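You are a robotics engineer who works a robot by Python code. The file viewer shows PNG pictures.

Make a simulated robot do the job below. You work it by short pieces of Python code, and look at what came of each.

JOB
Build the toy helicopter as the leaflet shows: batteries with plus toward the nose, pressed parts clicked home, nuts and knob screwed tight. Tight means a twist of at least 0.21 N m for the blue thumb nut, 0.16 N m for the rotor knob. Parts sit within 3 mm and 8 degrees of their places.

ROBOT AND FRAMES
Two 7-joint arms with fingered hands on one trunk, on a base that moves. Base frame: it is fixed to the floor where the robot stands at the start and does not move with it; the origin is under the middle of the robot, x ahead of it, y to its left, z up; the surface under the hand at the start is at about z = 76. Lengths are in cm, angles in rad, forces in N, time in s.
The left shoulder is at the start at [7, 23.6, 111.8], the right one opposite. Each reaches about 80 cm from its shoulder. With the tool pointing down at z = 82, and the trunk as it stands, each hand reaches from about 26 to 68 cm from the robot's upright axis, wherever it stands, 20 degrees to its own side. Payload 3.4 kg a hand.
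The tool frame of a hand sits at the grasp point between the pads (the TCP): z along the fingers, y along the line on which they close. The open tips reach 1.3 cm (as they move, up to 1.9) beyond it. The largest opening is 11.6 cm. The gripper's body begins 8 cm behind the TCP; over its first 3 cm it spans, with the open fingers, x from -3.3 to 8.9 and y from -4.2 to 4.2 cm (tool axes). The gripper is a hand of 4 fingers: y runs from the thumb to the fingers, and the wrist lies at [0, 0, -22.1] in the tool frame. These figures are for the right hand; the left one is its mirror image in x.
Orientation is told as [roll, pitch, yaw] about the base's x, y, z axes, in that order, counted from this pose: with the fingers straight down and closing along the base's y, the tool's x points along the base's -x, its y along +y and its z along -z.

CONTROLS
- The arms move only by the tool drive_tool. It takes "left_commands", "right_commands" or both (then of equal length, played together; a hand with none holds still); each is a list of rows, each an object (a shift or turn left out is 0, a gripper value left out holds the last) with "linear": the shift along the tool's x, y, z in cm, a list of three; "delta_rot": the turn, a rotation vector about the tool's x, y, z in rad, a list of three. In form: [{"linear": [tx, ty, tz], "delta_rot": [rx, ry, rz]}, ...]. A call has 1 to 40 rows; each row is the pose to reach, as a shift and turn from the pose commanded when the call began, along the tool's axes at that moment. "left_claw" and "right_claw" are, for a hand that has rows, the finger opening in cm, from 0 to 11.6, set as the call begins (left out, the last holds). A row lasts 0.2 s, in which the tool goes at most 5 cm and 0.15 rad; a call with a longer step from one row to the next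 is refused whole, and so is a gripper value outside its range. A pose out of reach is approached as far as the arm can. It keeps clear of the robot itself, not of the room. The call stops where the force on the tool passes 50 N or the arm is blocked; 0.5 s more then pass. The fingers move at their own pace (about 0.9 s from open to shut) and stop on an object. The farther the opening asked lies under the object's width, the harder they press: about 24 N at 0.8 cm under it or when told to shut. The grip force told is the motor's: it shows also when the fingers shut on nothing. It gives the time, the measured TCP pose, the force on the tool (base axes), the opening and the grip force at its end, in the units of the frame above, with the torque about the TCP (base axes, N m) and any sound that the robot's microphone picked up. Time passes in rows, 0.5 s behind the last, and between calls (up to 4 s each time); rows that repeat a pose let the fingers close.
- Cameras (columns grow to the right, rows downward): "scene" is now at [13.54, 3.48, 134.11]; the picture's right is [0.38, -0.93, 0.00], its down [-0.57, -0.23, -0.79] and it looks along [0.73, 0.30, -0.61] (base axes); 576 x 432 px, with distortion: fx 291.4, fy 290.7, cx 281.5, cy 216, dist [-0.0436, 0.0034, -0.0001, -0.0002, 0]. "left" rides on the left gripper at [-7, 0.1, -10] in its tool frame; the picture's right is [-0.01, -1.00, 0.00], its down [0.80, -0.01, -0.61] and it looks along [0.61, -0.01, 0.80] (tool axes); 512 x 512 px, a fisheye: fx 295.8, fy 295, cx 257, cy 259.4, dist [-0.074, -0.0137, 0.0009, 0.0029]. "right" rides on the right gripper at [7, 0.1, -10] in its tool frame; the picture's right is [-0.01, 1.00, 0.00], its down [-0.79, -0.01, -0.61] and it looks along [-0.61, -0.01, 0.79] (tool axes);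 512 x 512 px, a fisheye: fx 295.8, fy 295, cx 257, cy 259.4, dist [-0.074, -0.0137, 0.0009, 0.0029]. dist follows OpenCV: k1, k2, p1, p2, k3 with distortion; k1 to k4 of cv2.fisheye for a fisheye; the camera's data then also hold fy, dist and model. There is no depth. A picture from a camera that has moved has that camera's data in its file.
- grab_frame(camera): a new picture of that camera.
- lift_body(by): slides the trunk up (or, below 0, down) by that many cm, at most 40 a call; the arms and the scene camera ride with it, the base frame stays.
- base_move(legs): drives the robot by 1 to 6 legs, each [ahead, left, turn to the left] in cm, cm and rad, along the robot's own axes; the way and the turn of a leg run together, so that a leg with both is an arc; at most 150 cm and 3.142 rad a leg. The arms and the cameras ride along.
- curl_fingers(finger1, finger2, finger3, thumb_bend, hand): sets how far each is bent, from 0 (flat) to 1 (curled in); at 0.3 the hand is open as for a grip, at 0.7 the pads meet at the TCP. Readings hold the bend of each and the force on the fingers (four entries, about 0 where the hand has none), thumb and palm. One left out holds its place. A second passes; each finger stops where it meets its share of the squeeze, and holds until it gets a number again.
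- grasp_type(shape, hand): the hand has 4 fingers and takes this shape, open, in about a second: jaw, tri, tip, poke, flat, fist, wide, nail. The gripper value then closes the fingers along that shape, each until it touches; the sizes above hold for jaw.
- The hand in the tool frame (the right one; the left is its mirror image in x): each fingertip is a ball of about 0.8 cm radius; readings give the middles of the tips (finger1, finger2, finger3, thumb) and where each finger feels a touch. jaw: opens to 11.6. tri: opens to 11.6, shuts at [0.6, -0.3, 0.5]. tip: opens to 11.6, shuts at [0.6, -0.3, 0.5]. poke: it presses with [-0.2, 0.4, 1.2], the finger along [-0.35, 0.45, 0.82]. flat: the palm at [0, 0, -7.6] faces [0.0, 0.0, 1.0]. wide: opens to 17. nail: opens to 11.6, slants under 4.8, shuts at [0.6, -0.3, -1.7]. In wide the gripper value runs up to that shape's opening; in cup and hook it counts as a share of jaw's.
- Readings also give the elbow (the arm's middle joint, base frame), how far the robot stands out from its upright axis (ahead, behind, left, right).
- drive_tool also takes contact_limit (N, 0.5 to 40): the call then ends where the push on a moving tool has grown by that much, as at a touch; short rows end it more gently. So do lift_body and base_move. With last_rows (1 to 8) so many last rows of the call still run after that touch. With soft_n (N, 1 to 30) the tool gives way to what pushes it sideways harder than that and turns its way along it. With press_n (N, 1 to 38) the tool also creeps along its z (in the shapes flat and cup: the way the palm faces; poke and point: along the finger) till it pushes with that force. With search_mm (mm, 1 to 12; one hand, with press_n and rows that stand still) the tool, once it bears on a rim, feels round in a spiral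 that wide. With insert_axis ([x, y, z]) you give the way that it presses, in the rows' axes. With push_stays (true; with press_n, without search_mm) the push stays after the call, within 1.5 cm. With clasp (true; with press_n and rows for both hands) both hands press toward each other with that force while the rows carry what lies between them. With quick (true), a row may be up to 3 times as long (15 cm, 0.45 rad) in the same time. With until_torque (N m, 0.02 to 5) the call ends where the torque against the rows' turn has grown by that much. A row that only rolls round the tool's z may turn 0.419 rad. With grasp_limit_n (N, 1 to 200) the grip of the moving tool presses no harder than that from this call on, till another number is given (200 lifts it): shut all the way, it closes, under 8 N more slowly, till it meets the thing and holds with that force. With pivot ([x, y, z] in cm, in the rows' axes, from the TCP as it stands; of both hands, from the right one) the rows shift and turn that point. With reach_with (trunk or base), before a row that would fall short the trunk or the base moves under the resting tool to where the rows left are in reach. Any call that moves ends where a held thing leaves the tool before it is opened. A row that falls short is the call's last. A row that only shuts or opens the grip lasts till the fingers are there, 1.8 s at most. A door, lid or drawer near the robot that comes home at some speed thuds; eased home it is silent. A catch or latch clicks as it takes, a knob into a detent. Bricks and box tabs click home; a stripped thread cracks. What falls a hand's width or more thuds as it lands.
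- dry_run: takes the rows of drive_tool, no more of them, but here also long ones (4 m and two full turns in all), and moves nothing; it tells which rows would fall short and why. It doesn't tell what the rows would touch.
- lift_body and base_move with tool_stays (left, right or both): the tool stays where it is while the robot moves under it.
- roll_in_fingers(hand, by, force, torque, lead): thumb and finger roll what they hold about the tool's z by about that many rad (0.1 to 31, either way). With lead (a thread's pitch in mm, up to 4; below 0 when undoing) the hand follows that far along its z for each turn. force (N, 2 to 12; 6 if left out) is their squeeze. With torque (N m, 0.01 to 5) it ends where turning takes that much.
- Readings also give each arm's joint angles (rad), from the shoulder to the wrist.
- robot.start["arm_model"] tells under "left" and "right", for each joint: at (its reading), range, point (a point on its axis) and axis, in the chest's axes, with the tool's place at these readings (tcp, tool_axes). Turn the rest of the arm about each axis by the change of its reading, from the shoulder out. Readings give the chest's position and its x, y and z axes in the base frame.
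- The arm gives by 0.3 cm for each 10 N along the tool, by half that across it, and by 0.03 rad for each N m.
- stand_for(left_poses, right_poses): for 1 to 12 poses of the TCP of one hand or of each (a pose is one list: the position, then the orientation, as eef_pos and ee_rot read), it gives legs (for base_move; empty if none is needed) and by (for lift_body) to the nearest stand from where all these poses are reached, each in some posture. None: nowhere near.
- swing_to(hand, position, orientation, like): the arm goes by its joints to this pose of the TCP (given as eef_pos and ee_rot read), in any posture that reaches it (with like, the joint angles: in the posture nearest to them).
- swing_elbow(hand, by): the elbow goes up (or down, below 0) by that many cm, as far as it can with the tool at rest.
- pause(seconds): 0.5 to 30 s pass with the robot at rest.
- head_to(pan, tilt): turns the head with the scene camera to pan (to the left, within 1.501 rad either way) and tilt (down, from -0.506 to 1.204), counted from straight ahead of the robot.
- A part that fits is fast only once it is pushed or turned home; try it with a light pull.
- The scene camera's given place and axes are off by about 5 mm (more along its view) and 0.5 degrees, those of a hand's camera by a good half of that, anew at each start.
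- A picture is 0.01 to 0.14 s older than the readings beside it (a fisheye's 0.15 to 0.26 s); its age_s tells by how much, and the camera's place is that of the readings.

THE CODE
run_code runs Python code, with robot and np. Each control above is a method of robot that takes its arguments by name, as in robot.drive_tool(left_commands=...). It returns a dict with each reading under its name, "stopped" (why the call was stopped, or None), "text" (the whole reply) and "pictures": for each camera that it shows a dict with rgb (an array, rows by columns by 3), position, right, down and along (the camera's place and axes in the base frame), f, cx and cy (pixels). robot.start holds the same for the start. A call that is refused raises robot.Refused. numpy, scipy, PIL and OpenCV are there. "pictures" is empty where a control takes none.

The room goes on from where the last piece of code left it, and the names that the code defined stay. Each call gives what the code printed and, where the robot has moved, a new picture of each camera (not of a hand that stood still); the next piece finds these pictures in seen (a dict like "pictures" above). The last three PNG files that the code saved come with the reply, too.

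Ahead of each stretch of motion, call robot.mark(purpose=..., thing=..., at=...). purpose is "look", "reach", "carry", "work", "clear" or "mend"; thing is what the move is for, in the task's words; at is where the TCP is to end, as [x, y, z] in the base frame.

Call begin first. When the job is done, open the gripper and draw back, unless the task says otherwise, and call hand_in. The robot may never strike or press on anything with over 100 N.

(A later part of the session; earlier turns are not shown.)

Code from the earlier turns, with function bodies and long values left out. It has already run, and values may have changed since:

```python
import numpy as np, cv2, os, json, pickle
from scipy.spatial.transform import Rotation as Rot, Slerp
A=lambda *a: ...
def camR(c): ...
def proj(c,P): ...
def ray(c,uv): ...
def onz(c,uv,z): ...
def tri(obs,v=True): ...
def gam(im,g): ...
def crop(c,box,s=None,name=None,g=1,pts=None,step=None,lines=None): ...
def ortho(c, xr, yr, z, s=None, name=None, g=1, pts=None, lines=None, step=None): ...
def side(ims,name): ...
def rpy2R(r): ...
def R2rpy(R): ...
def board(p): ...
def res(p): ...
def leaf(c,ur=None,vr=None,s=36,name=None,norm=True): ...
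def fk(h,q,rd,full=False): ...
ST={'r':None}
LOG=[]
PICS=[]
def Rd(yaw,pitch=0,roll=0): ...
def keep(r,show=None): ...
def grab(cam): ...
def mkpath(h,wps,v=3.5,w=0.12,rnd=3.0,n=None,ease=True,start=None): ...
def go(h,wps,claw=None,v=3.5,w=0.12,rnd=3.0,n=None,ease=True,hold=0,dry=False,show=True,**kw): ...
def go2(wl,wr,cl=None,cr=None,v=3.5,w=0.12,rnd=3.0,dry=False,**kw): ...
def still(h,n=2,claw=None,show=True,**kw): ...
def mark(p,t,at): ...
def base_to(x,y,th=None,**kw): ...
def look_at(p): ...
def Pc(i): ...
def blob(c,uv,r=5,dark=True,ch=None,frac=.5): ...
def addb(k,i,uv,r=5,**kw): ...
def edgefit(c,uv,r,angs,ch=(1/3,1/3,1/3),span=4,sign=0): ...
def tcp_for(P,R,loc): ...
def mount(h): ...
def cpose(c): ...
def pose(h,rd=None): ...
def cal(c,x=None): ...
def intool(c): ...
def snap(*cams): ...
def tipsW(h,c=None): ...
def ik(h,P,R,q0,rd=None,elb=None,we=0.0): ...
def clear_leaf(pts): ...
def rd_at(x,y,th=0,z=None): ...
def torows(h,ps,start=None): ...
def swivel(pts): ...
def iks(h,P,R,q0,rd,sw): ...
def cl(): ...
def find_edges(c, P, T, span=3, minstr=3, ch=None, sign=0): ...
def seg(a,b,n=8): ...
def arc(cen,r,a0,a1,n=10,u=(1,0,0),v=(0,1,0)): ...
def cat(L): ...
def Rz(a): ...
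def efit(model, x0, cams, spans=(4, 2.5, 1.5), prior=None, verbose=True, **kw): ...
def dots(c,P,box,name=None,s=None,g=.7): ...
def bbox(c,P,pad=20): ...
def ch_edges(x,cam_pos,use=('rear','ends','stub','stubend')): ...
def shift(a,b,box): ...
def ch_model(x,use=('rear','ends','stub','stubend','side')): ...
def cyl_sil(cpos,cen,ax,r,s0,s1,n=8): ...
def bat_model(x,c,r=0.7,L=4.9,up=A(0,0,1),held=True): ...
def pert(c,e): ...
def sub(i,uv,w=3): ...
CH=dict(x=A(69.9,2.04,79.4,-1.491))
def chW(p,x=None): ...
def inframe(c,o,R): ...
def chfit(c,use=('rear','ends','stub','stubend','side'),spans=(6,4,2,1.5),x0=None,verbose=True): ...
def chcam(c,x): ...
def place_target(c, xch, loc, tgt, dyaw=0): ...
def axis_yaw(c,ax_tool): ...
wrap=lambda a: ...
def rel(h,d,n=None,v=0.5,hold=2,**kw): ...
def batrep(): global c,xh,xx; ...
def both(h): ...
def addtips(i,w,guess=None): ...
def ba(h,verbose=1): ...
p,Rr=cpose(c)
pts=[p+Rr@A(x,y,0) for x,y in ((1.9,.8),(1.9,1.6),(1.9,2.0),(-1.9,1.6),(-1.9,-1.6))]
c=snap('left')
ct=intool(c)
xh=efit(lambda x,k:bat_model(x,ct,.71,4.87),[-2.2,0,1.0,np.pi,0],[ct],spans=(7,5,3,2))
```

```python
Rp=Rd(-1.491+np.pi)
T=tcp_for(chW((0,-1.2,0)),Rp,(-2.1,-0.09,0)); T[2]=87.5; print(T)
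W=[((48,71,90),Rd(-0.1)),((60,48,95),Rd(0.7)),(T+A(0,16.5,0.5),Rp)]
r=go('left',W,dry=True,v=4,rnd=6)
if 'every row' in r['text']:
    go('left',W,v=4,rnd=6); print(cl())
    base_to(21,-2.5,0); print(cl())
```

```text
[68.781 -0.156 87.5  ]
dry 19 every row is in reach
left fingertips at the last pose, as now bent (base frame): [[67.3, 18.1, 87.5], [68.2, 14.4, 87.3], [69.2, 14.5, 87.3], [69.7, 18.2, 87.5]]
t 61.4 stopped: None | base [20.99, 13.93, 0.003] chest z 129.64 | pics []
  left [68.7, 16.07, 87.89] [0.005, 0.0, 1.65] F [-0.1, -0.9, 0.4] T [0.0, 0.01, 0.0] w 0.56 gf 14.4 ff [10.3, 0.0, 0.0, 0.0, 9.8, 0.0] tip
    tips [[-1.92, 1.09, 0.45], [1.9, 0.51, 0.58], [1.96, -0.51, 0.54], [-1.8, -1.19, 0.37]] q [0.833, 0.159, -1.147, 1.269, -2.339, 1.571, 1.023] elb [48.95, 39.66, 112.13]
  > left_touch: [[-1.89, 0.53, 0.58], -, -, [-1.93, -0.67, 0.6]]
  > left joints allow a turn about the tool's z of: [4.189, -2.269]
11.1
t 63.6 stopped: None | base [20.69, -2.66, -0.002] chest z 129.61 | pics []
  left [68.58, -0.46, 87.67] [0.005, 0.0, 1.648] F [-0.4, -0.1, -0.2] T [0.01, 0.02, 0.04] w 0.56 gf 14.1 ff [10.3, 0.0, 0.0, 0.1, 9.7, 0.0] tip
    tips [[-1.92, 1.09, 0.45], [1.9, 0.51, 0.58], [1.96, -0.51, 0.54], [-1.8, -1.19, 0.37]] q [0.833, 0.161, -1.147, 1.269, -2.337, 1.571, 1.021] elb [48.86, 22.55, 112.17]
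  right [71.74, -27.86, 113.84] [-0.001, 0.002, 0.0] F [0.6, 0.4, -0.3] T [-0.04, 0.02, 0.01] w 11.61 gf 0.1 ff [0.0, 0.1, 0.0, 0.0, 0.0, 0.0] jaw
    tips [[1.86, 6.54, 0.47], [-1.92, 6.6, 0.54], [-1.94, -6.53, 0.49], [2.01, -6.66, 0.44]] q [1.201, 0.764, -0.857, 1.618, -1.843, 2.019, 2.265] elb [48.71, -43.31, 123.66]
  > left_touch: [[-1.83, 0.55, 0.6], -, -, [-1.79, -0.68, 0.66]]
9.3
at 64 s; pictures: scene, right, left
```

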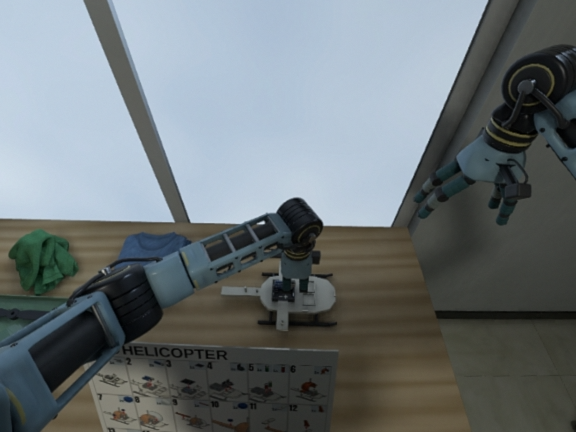

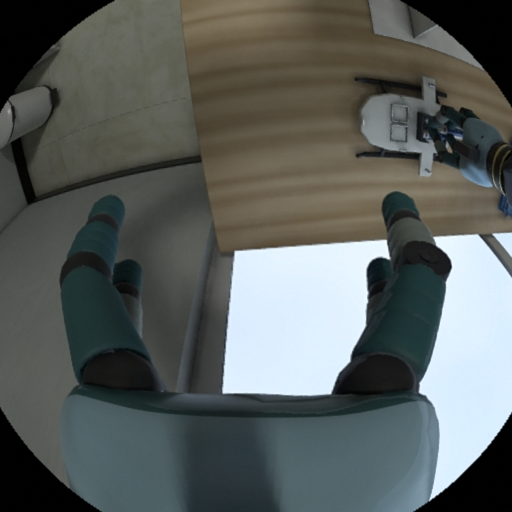

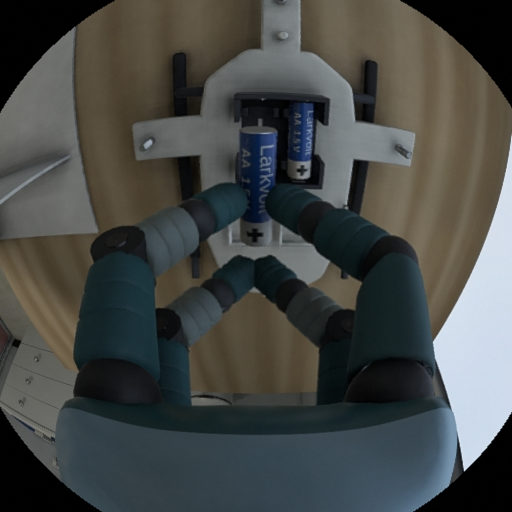

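```python
c=snap('left'); i36=c['id']
HELP9 = r'''
CD=dict(w=1.3,L=9.68,s=1.16,E=16.3,hw=5.1,bh=1.9,bY=2.63,bF=2.97,bR=2.8,bFi=2.66,bRi=2.58)
def ch_lines(D,use):
    g=lambda k:D[k]; Ls=[]; w,L,s,E,hw,bh,bY=[D[k] for k in('w','L','s','E','hw','bh','bY')]
    for sg,t in((1,'P'),(-1,'S')):
        u=lambda k:k in use or k+t in use
        if u('rear'): Ls.append(seg((-w,5.6*sg,0),(-w,9.3*sg,0)))
        if u('front'): Ls.append(seg((w,5.6*sg,0),(w,9.3*sg,0)))
        if u('ends'): Ls.append(seg((-1,L*sg,0),(1,L*sg,0),6))
        if u('stub'): Ls.append(seg((-11.5,s*sg,0),(-15.7,s*sg,0)))
        if u('stub0'): Ls.append(seg((-6,s*sg,0),(-9,s*sg,0),6))
        if u('side'): Ls.append(seg((1.8,hw*sg,0),(4.3,hw*sg,0),6))
        if u('boxsF'): Ls.append(seg((1.5,bY*sg,bh),(2.7,bY*sg,bh),4))
        if u('boxsR'): Ls.append(seg((-1.5,bY*sg,bh),(-2.6,bY*sg,bh),4))
        if u('boxFi'): Ls.append(seg((D['bFi'],.3*sg,bh),(D['bFi'],2.1*sg,bh),5))
        if u('boxRi'): Ls.append(seg((-D['bRi'],.3*sg,bh),(-D['bRi'],2.1*sg,bh),5))
        if u('boxF'): Ls.append(seg((D['bF'],.3*sg,bh),(D['bF'],2.3*sg,bh),5))
        if u('boxR'): Ls.append(seg((-D['bR'],.3*sg,bh),(-D['bR'],2.3*sg,bh),5))
    if 'stubend' in use: Ls.append(seg((-E,-.8,0),(-E,.8,0),5))
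    return cat(Ls)
def toW(PT,x):
    Rc=Rz(x[3]); return x[:3]+PT[0]@Rc.T,PT[1]@Rc.T
def chfit(c,use,spans=(6,4,2,1.5),x0=None,verbose=True,zs=.1):
    x0=CH['x'] if x0 is None else x0; PT=ch_lines(CD,use)
    return efit(lambda x,k:toW(PT,x),x0,[c],spans=spans,prior=[1,1,zs,.1],verbose=verbose)
UN=('rear','ends','stub','stubend','side')
UT=('front','ends','stub0','side')
'''
open('help9.py','w').write(HELP9); exec(HELP9)
xs={}
for i in (17,21,22,23,24,25): xs[i]=chfit(Pc(i),UN,zs=1)
xs[i36]=chfit(Pc(i36),UT,zs=1)
k=chcam(Pc(i36),xs[i36])
side([dots(k,ch_lines(CD,UT+('rear','boxRi','boxsR','boxF'))[0],(110,0,440,300),s=3),ortho(k,(-4,4),(-4,4),1.9,s=80,g=.5)],'a.png')
```

```text
pic left 36 pose [68.555 -0.475 87.906] [ 0.005 -0.001  1.646]
fit [69.871  1.941 79.617 -1.496] sd [0.009 0.018 0.028 0.001] n 65 med 0.21
fit [69.961  2.081 79.609 -1.497] sd [0.007 0.012 0.016 0.001] n 65 med 0.12
fit [69.902  2.011 79.518 -1.497] sd [0.007 0.012 0.016 0.001] n 65 med 0.13
fit [69.949  1.893 79.424 -1.497] sd [0.008 0.012 0.016 0.001] n 62 med 0.16
fit [69.865  1.877 79.437 -1.495] sd [0.008 0.013 0.015 0.001] n 63 med 0.18
fit [70.026  1.922 79.467 -1.498] sd [0.007 0.012 0.016 0.001] n 63 med 0.17
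fit [69.767  2.419 79.676 -1.492] sd [0.01  0.013 0.025 0.001] n 55 med 0.19
at 64 s; pictures: a.png
```

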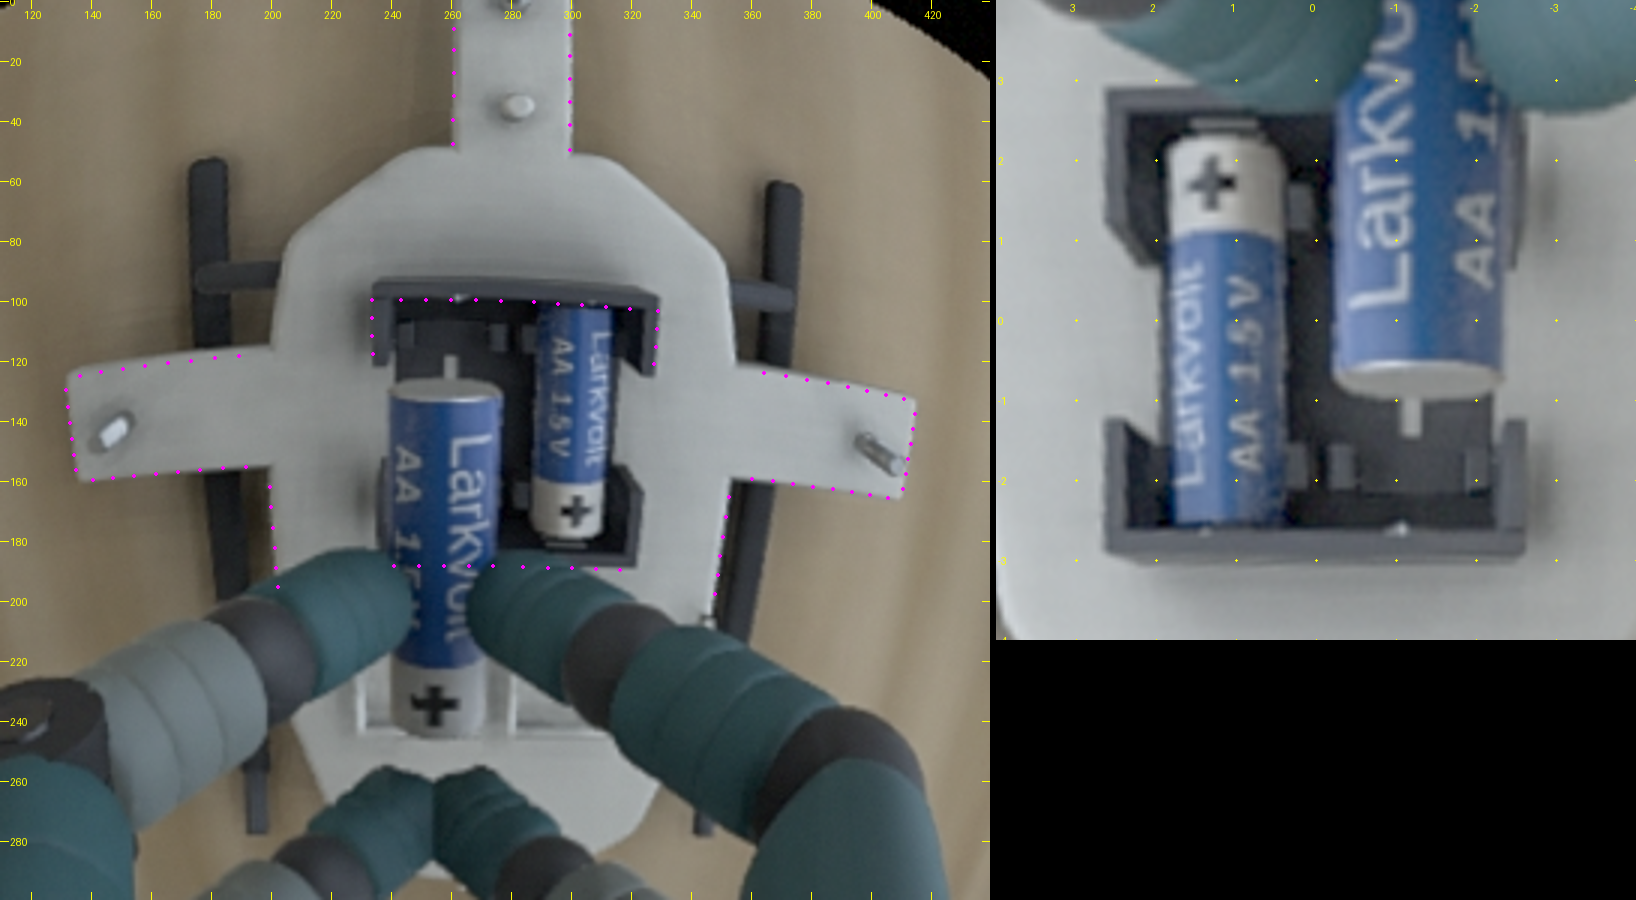

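```python
def bat2(x,c,r=.71,L=4.87):
    P,T=bat_model(x,c,r,L); cen=x[:3]; ax=A(np.cos(x[3])*np.cos(x[4]),np.sin(x[3])*np.cos(x[4]),np.sin(x[4])); cp=c['position']
    _,e1,e2=cyl_sil(cp,cen,ax,r,0,1)
    return cat([(P,T),arc(cen+L/2*ax,r,130,230,7,e1,e2)])
for i in (35,i36):
    ct=intool(PICS[i]); xh=efit(lambda x,k:bat2(x,ct),[-2.2,-.09,.85 if i==35 else 1.0,3.16,0],[ct],spans=(3,2,1.5))
    dots(ct,bat2(xh,ct)[0],(190,110,320,290),'%d.png'%i,s=4)
```

```text
fit [-2.271 -0.066  0.75   3.166  0.031] sd [0.018 0.007 0.043 0.003 0.012] n 38 med 0.27
fit [-2.312 -0.087  0.829  3.155 -0.011] sd [0.017 0.007 0.041 0.004 0.009] n 46 med 0.22
at 64 s; pictures: 35.png, 36.png
```

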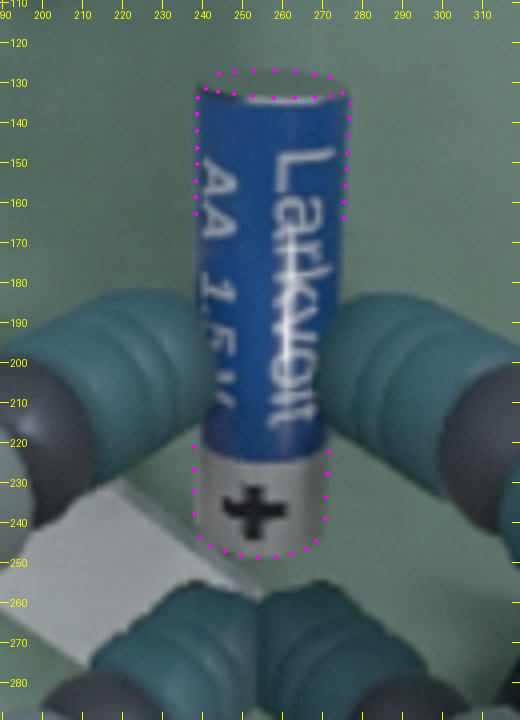

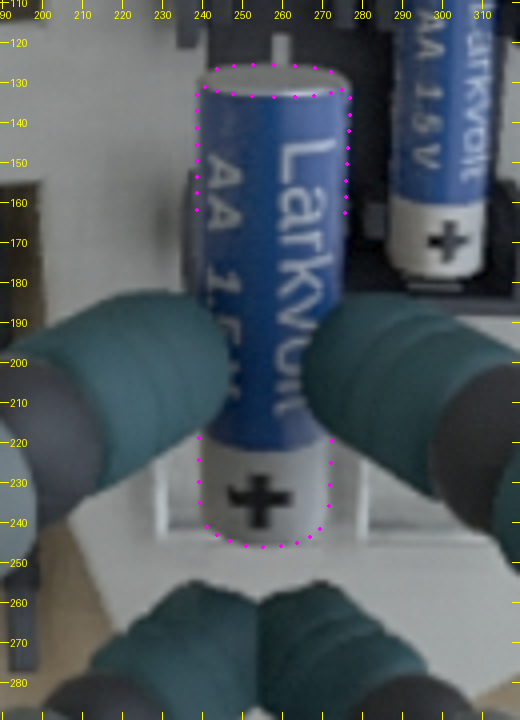

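```python
c=Pc(i36); xx=xs[i36]; CH['x']=xx.copy()
dy=wrap(xx[3]+np.pi-axis_yaw(c,(np.cos(xh[3]),np.sin(xh[3]),0))); print(dy)
P,Rn=place_target(c,xx,xh[:3],(-0.06,-1.2,3.0),dy)
go('left',[(P,Rn)],v=2,hold=2,grasp_limit_n=9)
def batrep():
    global xh,xx,c
    c=snap('left'); ct=intool(c); xx=chfit(c,('front','ends','stub0','boxRi'),x0=xx)
    xh=efit(lambda x,k:bat2(x,ct),xh,[ct],spans=(4,3,2))
    p,Rr=cpose(c); print('battery in chassis frame',Rz(xx[3]).T@(p+Rr@xh[:3]-xx[:3]),wrap(xx[3]+np.pi-axis_yaw(c,(np.cos(xh[3]),np.sin(xh[3]),0))),cl())
    dots(c,np.vstack([p+bat2(xh,ct)[0]@Rr.T,toW(ch_lines(CD,('front','ends','stub0','boxRi')),xx)[0]]),(150,80,380,290),'a.png',s=4)
batrep()
```

```text
0.01606801328899854
t 64.9 stopped: None | base [20.69, -2.66, -0.002] chest z 129.58 | pics []
  left [68.76, 0.01, 83.45] [0.001, -0.003, 1.662] F [-0.9, -0.6, 0.0] T [0.01, 0.0, 0.03] w 0.53 gf 9.0 ff [7.5, 0.0, 0.1, 0.0, 7.3, 0.0] tip
    tips [[-1.94, 1.02, 0.29], [1.9, 0.51, 0.58], [1.96, -0.51, 0.54], [-1.8, -1.19, 0.37]] q [0.798, 0.133, -1.178, 1.141, -2.367, 1.454, 0.99] elb [48.43, 21.96, 111.46]
  > left_mean force: [0.21, -0.09, -1.02]
  > left_touch: [[-1.82, 0.48, 0.63], -, -, [-1.82, -0.76, 0.62]]
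  > right_mean force: [-0.27, 0.0, 0.55]
  > left joints allow a turn about the tool's z of: [4.189, -2.269]
pic left 37 pose [68.764 -0.029 83.379] [ 0.001 -0.004  1.662]
fit [69.84   2.272 79.374 -1.492] sd [0.011 0.013 0.021 0.001] n 50 med 0.28
fit [-2.329 -0.097  0.786  3.153 -0.013] sd [0.014 0.006 0.04  0.004 0.008] n 46 med 0.18
battery in chassis frame [-0.124 -1.185  3.227] -0.0005721976902339776 8.3
at 65 s; pictures: scene, left, a.png
```

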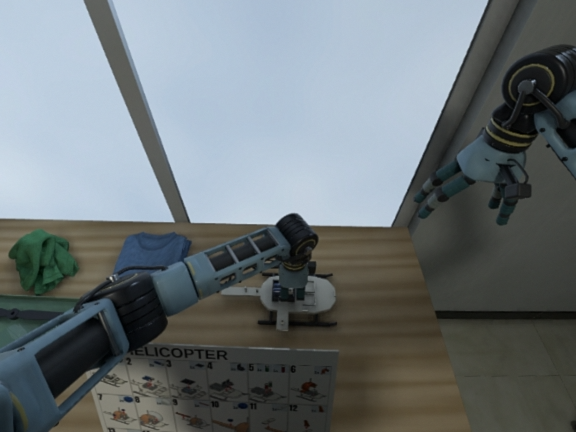

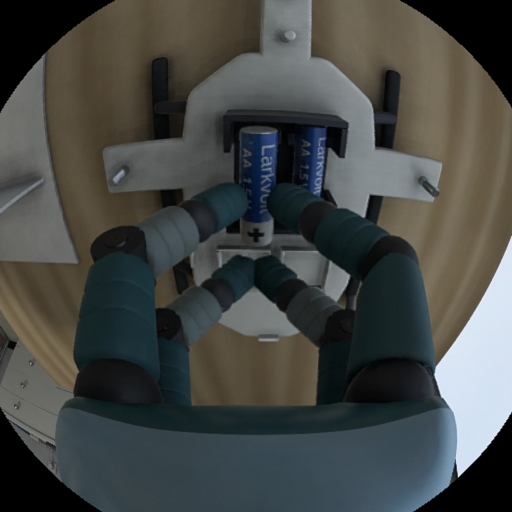

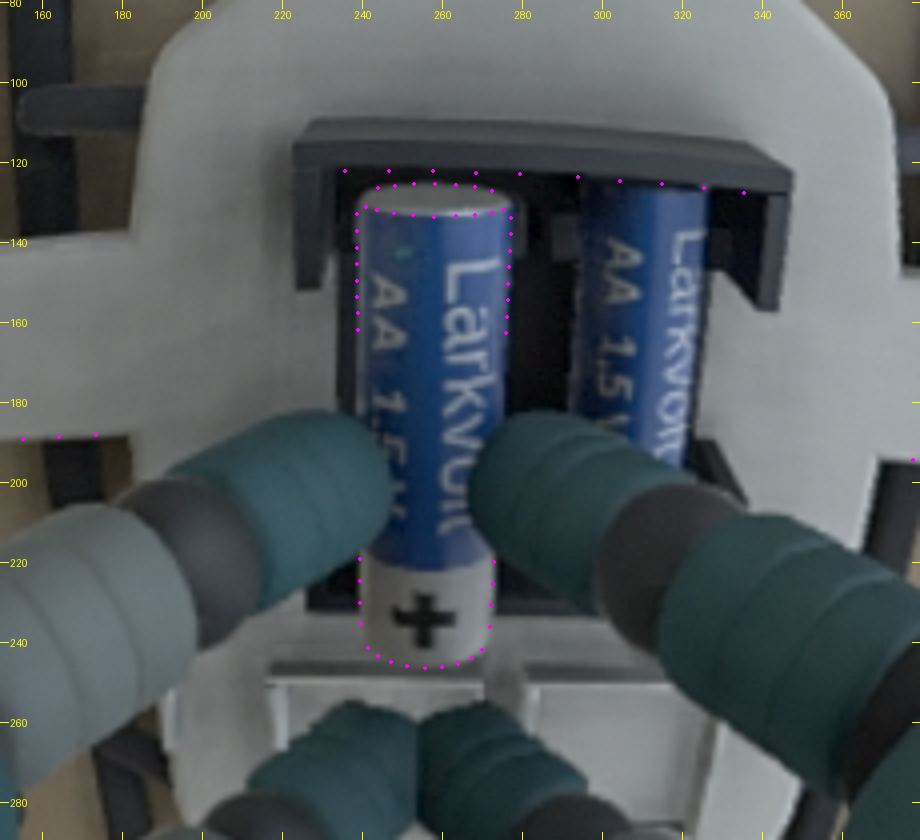

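```python
d=Rz(xx[3])@A(0.07,-0.015,0)
p,Rr=pose('left')
go('left',[(p+d+A(0,0,-.5),Rr),(p+d+A(0,0,-2.3),Rr)],v=0.35,rnd=0,ease=False,hold=1,contact_limit=4)
batrep()
```

```text
t 66.9 stopped: stopped in row 7 (left hand): the force on the tool changed by as much as was asked; the commanded pose now lies on the row's line, as far along as the tool got | base [20.69, -2.66, -0.002] chest z 129.57 | pics []
  left [68.69, -0.11, 81.85] [0.001, -0.003, 1.662] F [0.2, -0.5, -1.7] T [-0.03, 0.0, 0.03] w 0.54 gf 8.9 ff [6.6, 0.0, 0.2, 0.0, 6.6, 0.0] tip
    tips [[-1.94, 1.02, 0.29], [1.9, 0.51, 0.58], [1.96, -0.51, 0.54], [-1.8, -1.19, 0.37]] q [0.787, 0.113, -1.192, 1.087, -2.375, 1.41, 0.977] elb [48.3, 21.9, 111.06]
  > left_touch: [[-1.88, 0.51, 0.58], -, -, [-1.89, -0.63, 0.62]]
  > left joints allow a turn about the tool's z of: [4.014, -2.269]
  > stopped in row 7 (left hand): the force on the tool changed by as much as was asked; the commanded pose now lies on the row's line, as far along as the tool got
pic left 38 pose [68.71  -0.066 81.87 ] [-0.    -0.005  1.661]
fit [69.789  2.335 79.621 -1.491] sd [0.014 0.015 0.022 0.001] n 48 med 0.43
fit [-2.271 -0.083  1.029  3.15  -0.038] sd [0.027 0.008 0.061 0.004 0.012] n 47 med 0.29
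battery in chassis frame [ 0.03  -1.208  1.231] -0.0023622348497429613 7.9
at 67 s; pictures: scene, left, a.png
```

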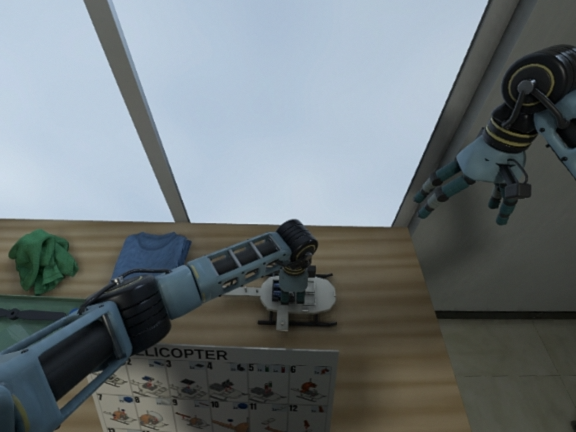

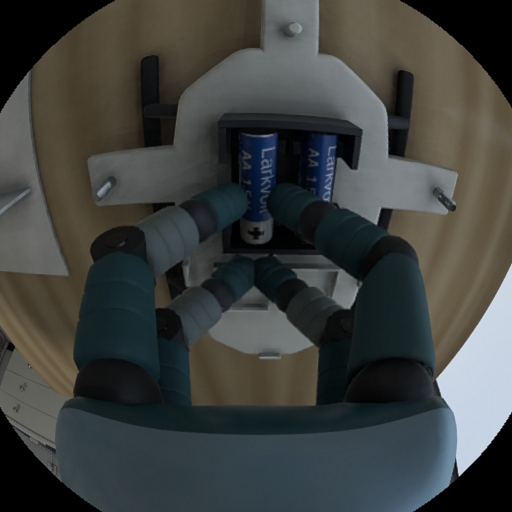

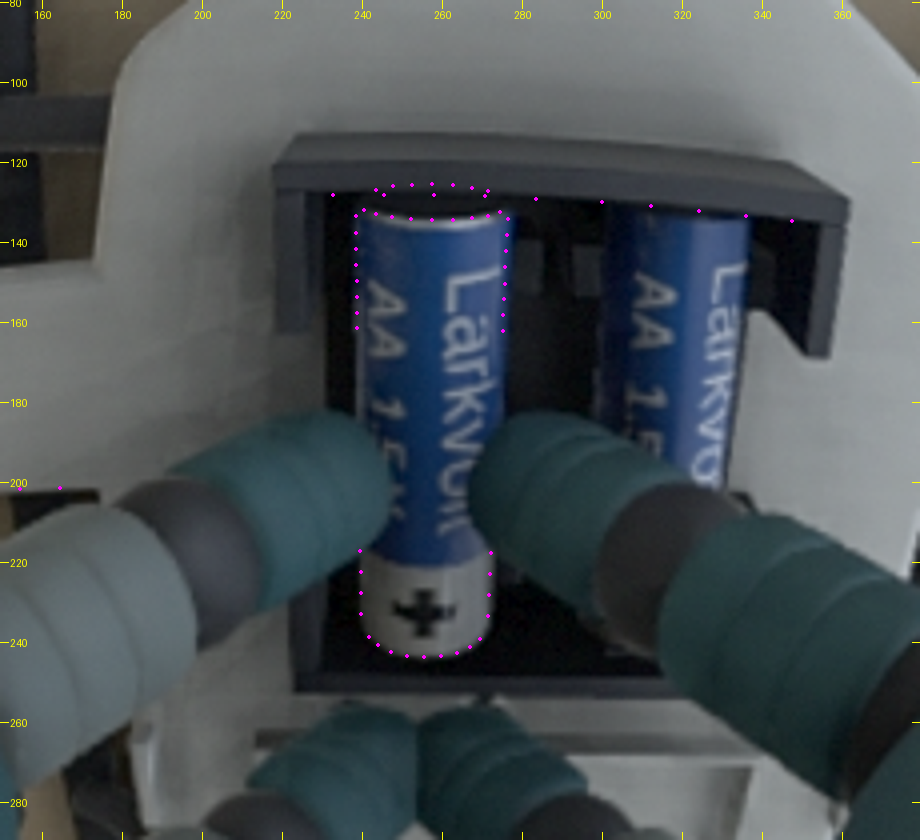

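```python
mark('work','second battery',pose('left')[0]-A(0,0,.5))
r=still('left',n=8,press_n=15)
batrep()
```

```text
t 68.6 stopped: None | base [20.69, -2.66, -0.002] chest z 129.53 | pics []
  left [68.67, -0.1, 81.41] [-0.009, -0.009, 1.661] F [-0.4, -1.9, 14.4] T [0.27, -0.06, 0.02] w 0.62 gf 8.7 ff [11.6, 0.0, 0.0, 0.0, 18.3, 0.1] tip
    tips [[-1.9, 1.13, 0.35], [1.9, 0.51, 0.58], [1.96, -0.51, 0.54], [-1.72, -1.05, 0.37]] q [0.789, 0.099, -1.197, 1.056, -2.381, 1.395, 0.969] elb [48.01, 21.33, 110.74]
  > left_mean force: [-0.75, -1.7, 11.06]
  > left_touch: [[-1.81, 0.66, 0.64], -, -, [-1.86, -1.08, 0.55]]
  > right_mean force: [-0.15, -0.1, 0.02]
  > left joints allow a turn about the tool's z of: [4.014, -2.269]
pic left 39 pose [68.665 -0.105 81.389] [-0.007 -0.01   1.66 ]
fit [69.705  2.274 79.446 -1.493] sd [0.019 0.017 0.029 0.001] n 48 med 0.37
fit [-2.102 -0.021  1.272  3.132  0.034] sd [0.022 0.008 0.05  0.004 0.012] n 44 med 0.25
battery in chassis frame [ 0.177 -1.215  0.692] -0.021624550043293667 7.8
at 69 s; pictures: scene, left, a.png
```

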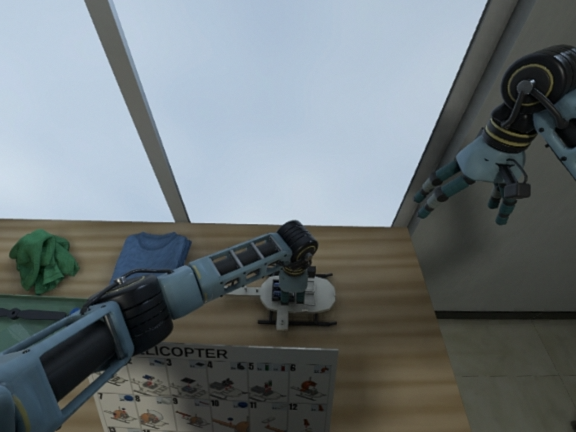

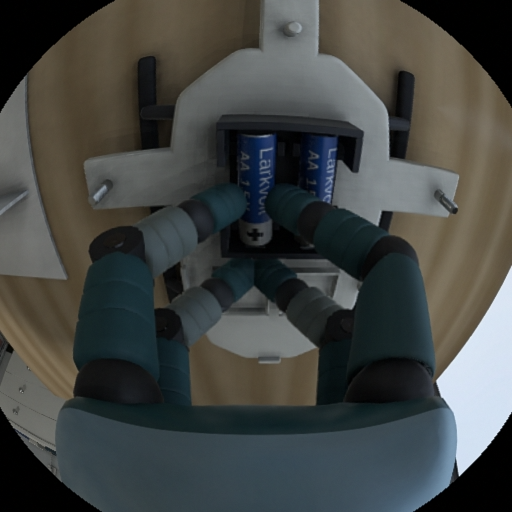

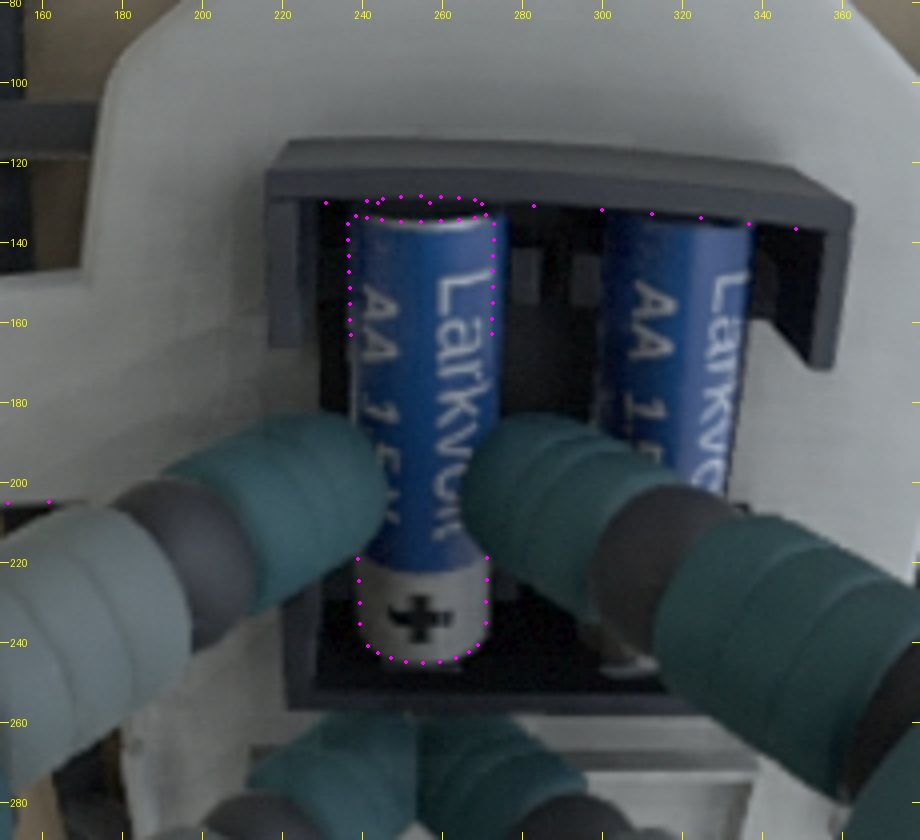

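```python
r=still('left',n=6,press_n=25)
c=snap('left'); crop(c,(150,80,380,290),s=4,name='a.png',g=.6); print(cl())
```

```text
t 70.0 stopped: None | base [20.69, -2.65, -0.002] chest z 129.68 | pics []
  left [68.8, -0.17, 81.22] [-0.013, -0.012, 1.661] F [0.4, -0.4, 22.9] T [0.41, -0.17, -0.03] w 0.71 gf 9.3 ff [12.8, 0.0, 0.1, 0.0, 28.9, 0.0] tip
    tips [[-1.9, 1.2, 0.35], [1.9, 0.51, 0.58], [1.96, -0.51, 0.54], [-1.77, -1.06, 0.14]] q [0.791, 0.093, -1.201, 1.038, -2.386, 1.386, 0.967] elb [48.05, 21.1, 111.08]
  > left_mean force: [-1.47, -0.76, 20.07]
  > left_touch: [[-1.83, 0.64, 0.45], -, -, [-1.81, -1.08, 0.56]]
  > right_mean force: [0.18, -0.06, -0.06]
  > left joints allow a turn about the tool's z of: [4.014, -2.269]
  > heard: snap
pic left 40 pose [68.866 -0.111 81.263] [-0.011 -0.013  1.662]
8.0
at 70 s; pictures: scene, a.png
```

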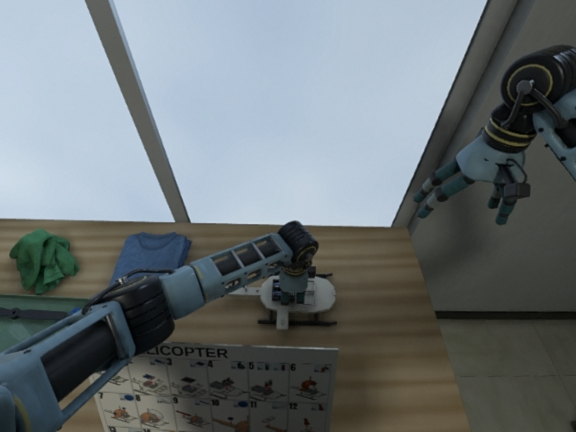

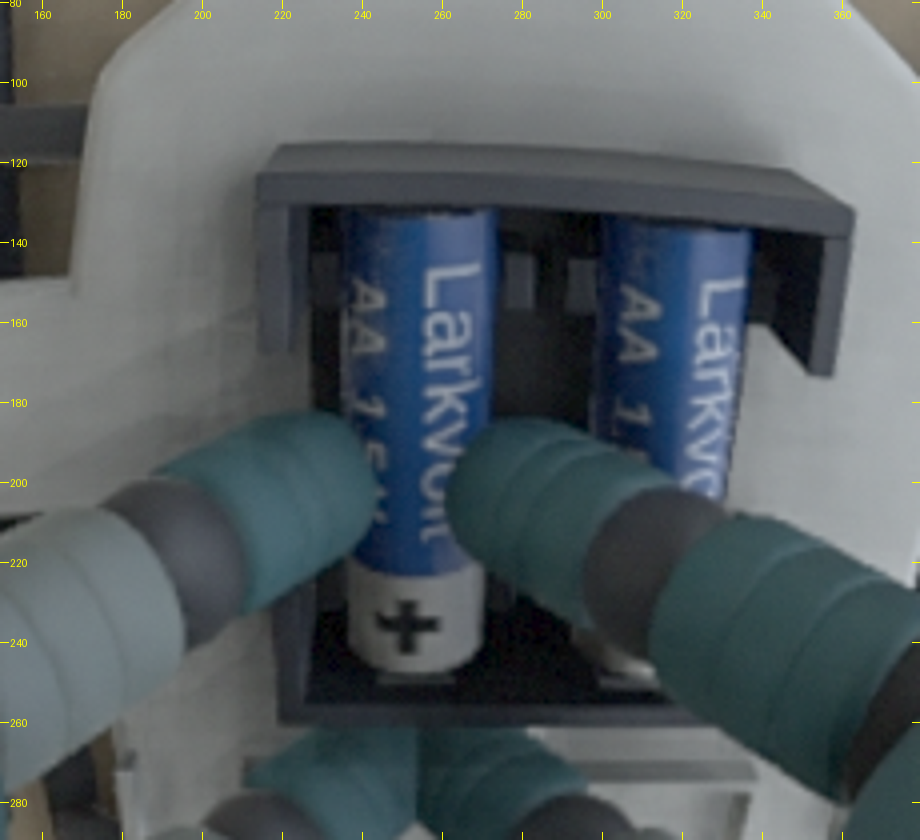

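```python
ims=[crop(Pc(i),bbox(Pc(i),A([[52.8,83.4,76.5],[51,88.9,76.5],[47.9,81.8,76.5],[46.2,87.2,76.5]]),8),s=s,g=.55) for i,s in ((7,9),(28,6),(35,5))]
side(ims,'a.png')
side([ortho(Pc(i),(45,54),(80.5,90),76.7,s=52,g=.55) for i in (7,28,35)],'b.png')
```

```text
at 70 s; pictures: a.png, b.png
```

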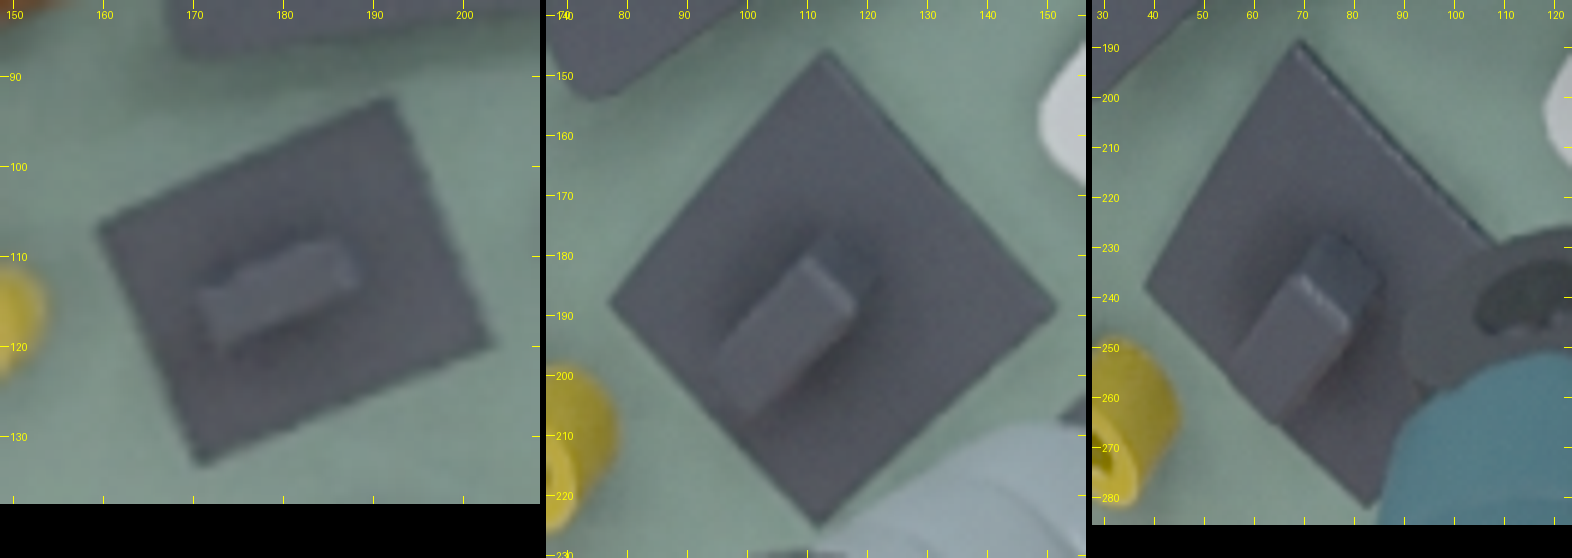

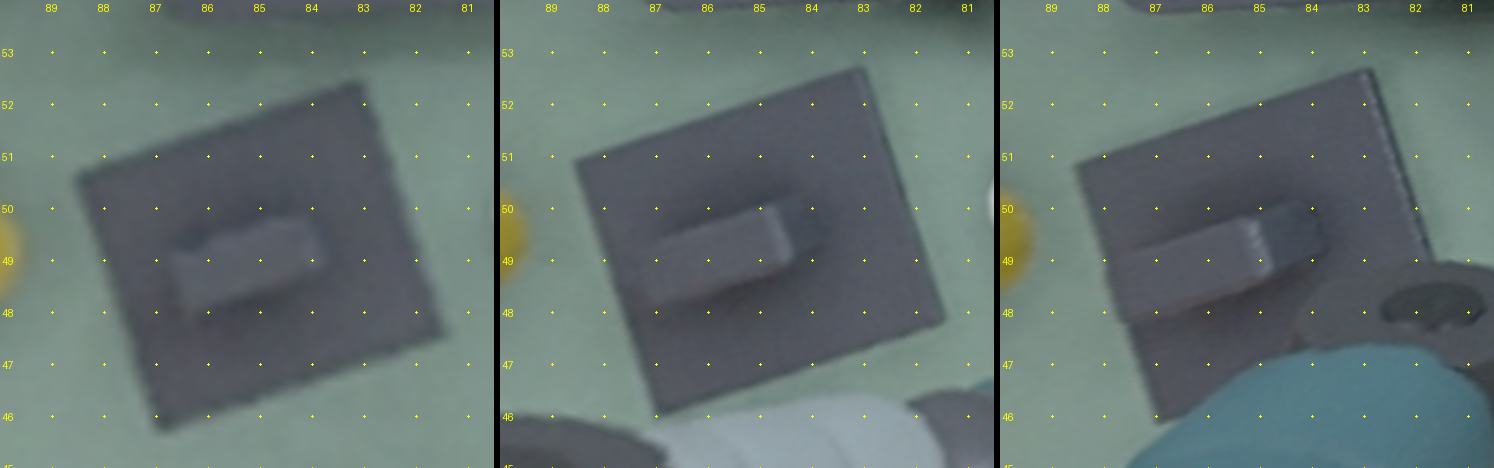

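```python
def travel(W,bx,by,claw=None,v=4,rnd=5,w=.13,**kw):
    # arm path whose last point is given for after the base move
    b=ST['r']['robot x, y, heading']; d=A(bx-b[0],by-b[1],0)
    W=list(W); W[-1]=(A(W[-1][0])-d,W[-1][1])
    r=go('left',W,dry=True,v=v,rnd=rnd,w=w)
    if 'every row' not in r['text']: return False
    r=go('left',W,v=v,rnd=rnd,w=w,claw=claw,**kw); print('leaflet clearance',cl())
    if r['stopped']: return False
    if np.linalg.norm(d)>1: base_to(bx,by,0); print('leaflet clearance',cl())
    return True
mark('clear','second battery',pose('left')[0]+A(0,0,4))
rel('left',(0,0,1.0),n=3,hold=0,claw=1.9)
p,Rr=pose('left')
mark('reach','battery cover',[49.9,83.2,78])
Rc=Rd(1.885); T=tcp_for((49.3,85.0,0),Rc,(-1.9,0,0)); T[2]=87.5
travel([(p+A(0,0,5),Rd(1.65)),((68,14,93),Rd(1.7)),((61,42,94),Rd(1.8)),(T,Rc)],23,22,claw=2.6)
```

```text
t 71.3 stopped: None | base [20.68, -2.66, -0.002] chest z 129.61 | pics []
  left [68.48, -0.02, 81.53] [-0.001, -0.006, 1.665] F [-6.8, -1.5, 5.5] T [0.13, -0.09, 0.07] w 2.4 gf 0.1 ff [0.0, 0.0, 0.0, 0.0, 11.5, 0.1] tip
    tips [[-1.88, 1.78, 0.43], [1.94, 1.81, 0.52], [1.88, -1.86, 0.45], [-1.88, -2.03, 0.41]] q [0.787, 0.106, -1.197, 1.07, -2.375, 1.4, 0.976] elb [48.02, 21.45, 110.8]
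  > left_touch: [-, -, -, [-1.93, -2.41, 0.65]]
  > left joints allow a turn about the tool's z of: [4.014, -2.269]
dry 20 every row is in reach
left fingertips at the last pose, as now bent (base frame): [[45.6, 60.0, 86.4], [46.7, 56.4, 86.3], [50.2, 57.5, 86.3], [49.2, 61.2, 86.4]]
t 76.7 stopped: None | base [20.69, -2.66, -0.002] chest z 129.57 | pics []
  left [48.02, 58.66, 86.76] [0.007, 0.005, 1.885] F [-0.9, -0.1, 0.7] T [-0.03, 0.0, -0.02] w 2.71 gf 0.0 ff [0.1, 0.0, 0.0, 0.1, 0.0, 0.0] tip
    tips [[-1.87, 2.1, 0.38], [1.86, 2.17, 0.52], [1.82, -2.06, 0.47], [-1.89, -2.12, 0.42]] q [0.223, 1.693, -1.094, 1.435, -1.23, 0.749, -0.058] elb [28.74, 48.54, 130.65]
  > left joints allow a turn about the tool's z of: [2.967, -2.967]
leaflet clearance 26.5
t 79.2 stopped: None | base [23.02, 22.55, -0.001] chest z 129.66 | pics []
  left [50.19, 83.78, 86.76] [0.006, 0.007, 1.884] F [-0.3, 0.5, 0.8] T [0.0, -0.02, 0.01] w 2.71 gf 0.1 ff [0.0, 0.0, 0.0, 0.0, 0.0, 0.0] tip
    tips [[-1.87, 2.1, 0.38], [1.86, 2.17, 0.52], [1.82, -2.06, 0.47], [-1.89, -2.12, 0.42]] q [0.223, 1.693, -1.094, 1.435, -1.23, 0.747, -0.059] elb [31.26, 73.66, 130.78]
  right [74.0, -2.64, 113.91] [-0.003, 0.002, 0.0] F [0.0, 0.4, 0.7] T [-0.02, 0.0, 0.03] w 11.61 gf 0.0 ff [0.0, 0.1, 0.1, 0.0, 0.0, 0.1] jaw
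    tips [[1.86, 6.54, 0.47], [-1.92, 6.6, 0.54], [-1.94, -6.53, 0.49], [2.01, -6.66, 0.44]] q [1.203, 0.763, -0.859, 1.611, -1.845, 2.018, 2.262] elb [50.87, -18.23, 123.59]
leaflet clearance 34.0
at 79 s; pictures: scene, right, left
```

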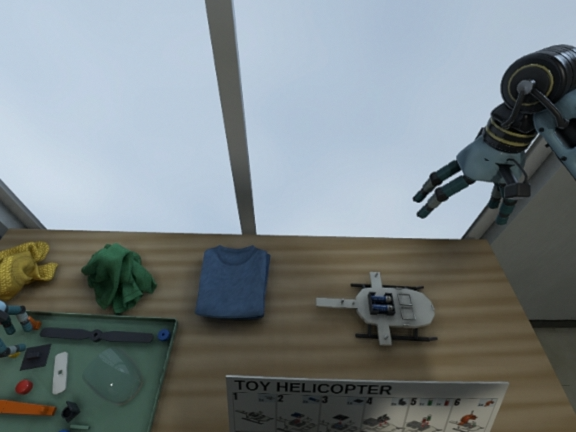

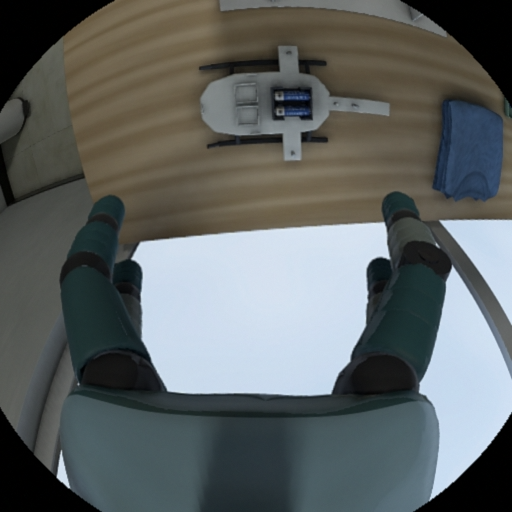

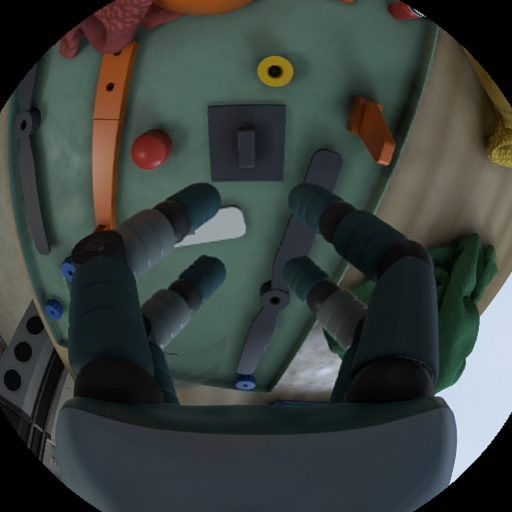

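```python
HELP10 = r'''
def cmdpose(h):
    p,Rr=pose(h); r=ST['r']; F=A(r[h+'_force']); T=A(r[h+'_wrist_torque'])
    if np.linalg.norm(F)>3:
        Ft=Rr.T@F; p=p-Rr@(Ft*A(.015,.015,.03))
    if np.linalg.norm(T)>.12: Rr=Rot.from_rotvec(-.03*T).as_matrix()@Rr
    return p,Rr
def go(h,wps,claw=None,v=3.5,w=0.12,rnd=3.0,n=None,ease=True,hold=0,dry=False,show=True,pre=0,**kw):
    st=cmdpose(h)
    ps=mkpath(h,wps,v,w,rnd,n,ease,start=st); ps=[st]*pre+ps+[ps[-1]]*hold
    rows=torows(h,ps,start=st)
    if dry:
        r=robot.dry_run(**{h+'_commands':rows}); print('dry',len(rows),r['text'].split('\n')[0]); return r
    a={h+'_commands':rows}
    if claw is not None: a[h+'_claw']=claw
    return keep(robot.drive_tool(**a,**kw),h if show else None)
def rel(h,d,n=None,v=0.5,hold=2,**kw):
    p,Rr=pose(h); return go(h,[(p+A(d),Rr)],n=n,v=v,ease=False,hold=hold,**kw)
def keep(r,show=None):
    if 'left_eef_pos' in r: ST['r']=r
    LOG.append({k:v for k,v in r.items() if k!='pictures'})
    for k,c in (r.get('pictures') or {}).items():
        c=dict(c); c['cam']=k; c['rd']={k:v for k,v in ST['r'].items() if k!='pictures'}; c['id']=len(PICS); PICS.append(c); ST[k]=c
    if show:
        known=('time_s','text','pictures','stopped','trunk travel left (down, up)','robot x, y, heading','stands out','chest position','chest axes','head pan, tilt')
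        st=r.get('stopped')
        print('t',r.get('time_s'),'| base',r.get('robot x, y, heading'),'chest z',r['chest position'][2],'| STOP: '+st[:110] if st else '')
        hs=[show] if show in('left','right') else ['left','right']
        for h in hs:
            print(' ',h,r[h+'_eef_pos'],r[h+'_ee_rot'],'F',r[h+'_force'],'T',r[h+'_wrist_torque'],'w',r[h+'_gripper_width'],'gf',r[h+'_gripper_force'],'ff',r[h+'_finger forces'],r[h+'_shape'])
            if show!='both': print('    tips',r[h+'_fingertips'],'q',r[h+'_joint angles'],'elb',r[h+'_elbow'])
        std=('eef_pos','ee_rot','force','wrist_torque','gripper_width','gripper_force','shape','bend','finger forces','fingertips','joint angles','elbow')
        for L in r['text'].split('\n'):
            k=L.split(':')[0]
            if k in known or any(k==h+'_'+s for h in('left','right') for s in std) or 'joints allow' in k or L==st: continue
            if k in('left_mean force','right_mean force') and k.split('_')[0] not in hs: continue
            if L.strip(): print('  >',L[:500])
    return r
def rect(a,b,z=0,n=6,sides='FBLR',mg=.25):
    Ls=[]
    if 'F' in sides: Ls.append(seg((a,-b+mg,z),(a,b-mg,z),n))
    if 'B' in sides: Ls.append(seg((-a,-b+mg,z),(-a,b-mg,z),n))
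    if 'L' in sides: Ls.append(seg((-a+mg,b,z),(a-mg,b,z),n))
    if 'R' in sides: Ls.append(seg((-a+mg,-b,z),(a-mg,-b,z),n))
    return cat(Ls)
'''
open('help10.py','w').write(HELP10); exec(HELP10)
c=snap('left')
cs_=onz(c,[(208.5,105),(285.5,105),(283,180.5),(211.5,180.5)],76.55); print(cs_,cs_.mean(0))
xcv=efit(lambda x,k:toW(rect(x[3],x[4]),A(x[0],x[1],76.55,x[2])),[*cs_.mean(0)[:2],1.885,2.9,2.6],[c],spans=(3,2))
Rc=Rd(xcv[2]); T=tcp_for((*xcv[:2],0),Rc,(-1.9,0,0)); T[2]=80.0
go('left',[(T,Rc)],v=2.5,hold=2,claw=2.0)
c=snap('left')
xcv=efit(lambda x,k:toW(rect(x[3],x[4],sides='FLR'),A(x[0],x[1],76.55,x[2])),xcv,[c],spans=(5,3,2),prior=[1,1,1,.02,1])
p,Rr=cpose(c); print(Rr.T@(A(*xcv[:2],p[2])-p))
dots(c,toW(rect(*xcv[3:]),A(*xcv[:2],76.55,xcv[2]))[0],(150,80,370,300),'a.png',s=4,g=.55)
```

```text
pic left 42 pose [50.135 83.801 86.717] [0.006 0.006 1.884]
[[45.647 87.158 76.55 ]
 [50.607 88.726 76.55 ]
 [52.451 83.189 76.55 ]
 [47.419 81.551 76.55 ]] [49.031 85.156 76.55 ]
fit [49.003 85.122  1.89   2.974  2.666] sd [0.012 0.012 0.005 0.013 0.013] n 24 med 0.12
t 80.7 | base [23.02, 22.56, -0.001] chest z 129.7 
  left [49.78, 83.19, 80.12] [0.0, 0.004, 1.893] F [-0.5, -0.4, 0.1] T [-0.02, -0.02, -0.05] w 1.93 gf 0.1 ff [0.0, 0.0, 0.0, 0.1, 0.1, 0.0] tip
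    tips [[-1.84, 1.72, 0.54], [1.83, 1.79, 0.52], [1.89, -1.77, 0.51], [-1.98, -1.88, 0.54]] q [0.188, 1.501, -1.108, 1.274, -1.297, 0.675, -0.061] elb [32.01, 73.45, 125.67]
  > left_mean force: [0.54, 0.48, -0.55]
pic left 43 pose [49.607 83.154 80.067] [-0.     0.003  1.892]
fit [48.999 85.023  1.894  2.974  2.655] sd [0.015 0.023 0.006 0.02  0.011] n 20 med 0.07
[-1.966 -0.014 -0.007]
at 81 s; pictures: scene, left, a.png
```

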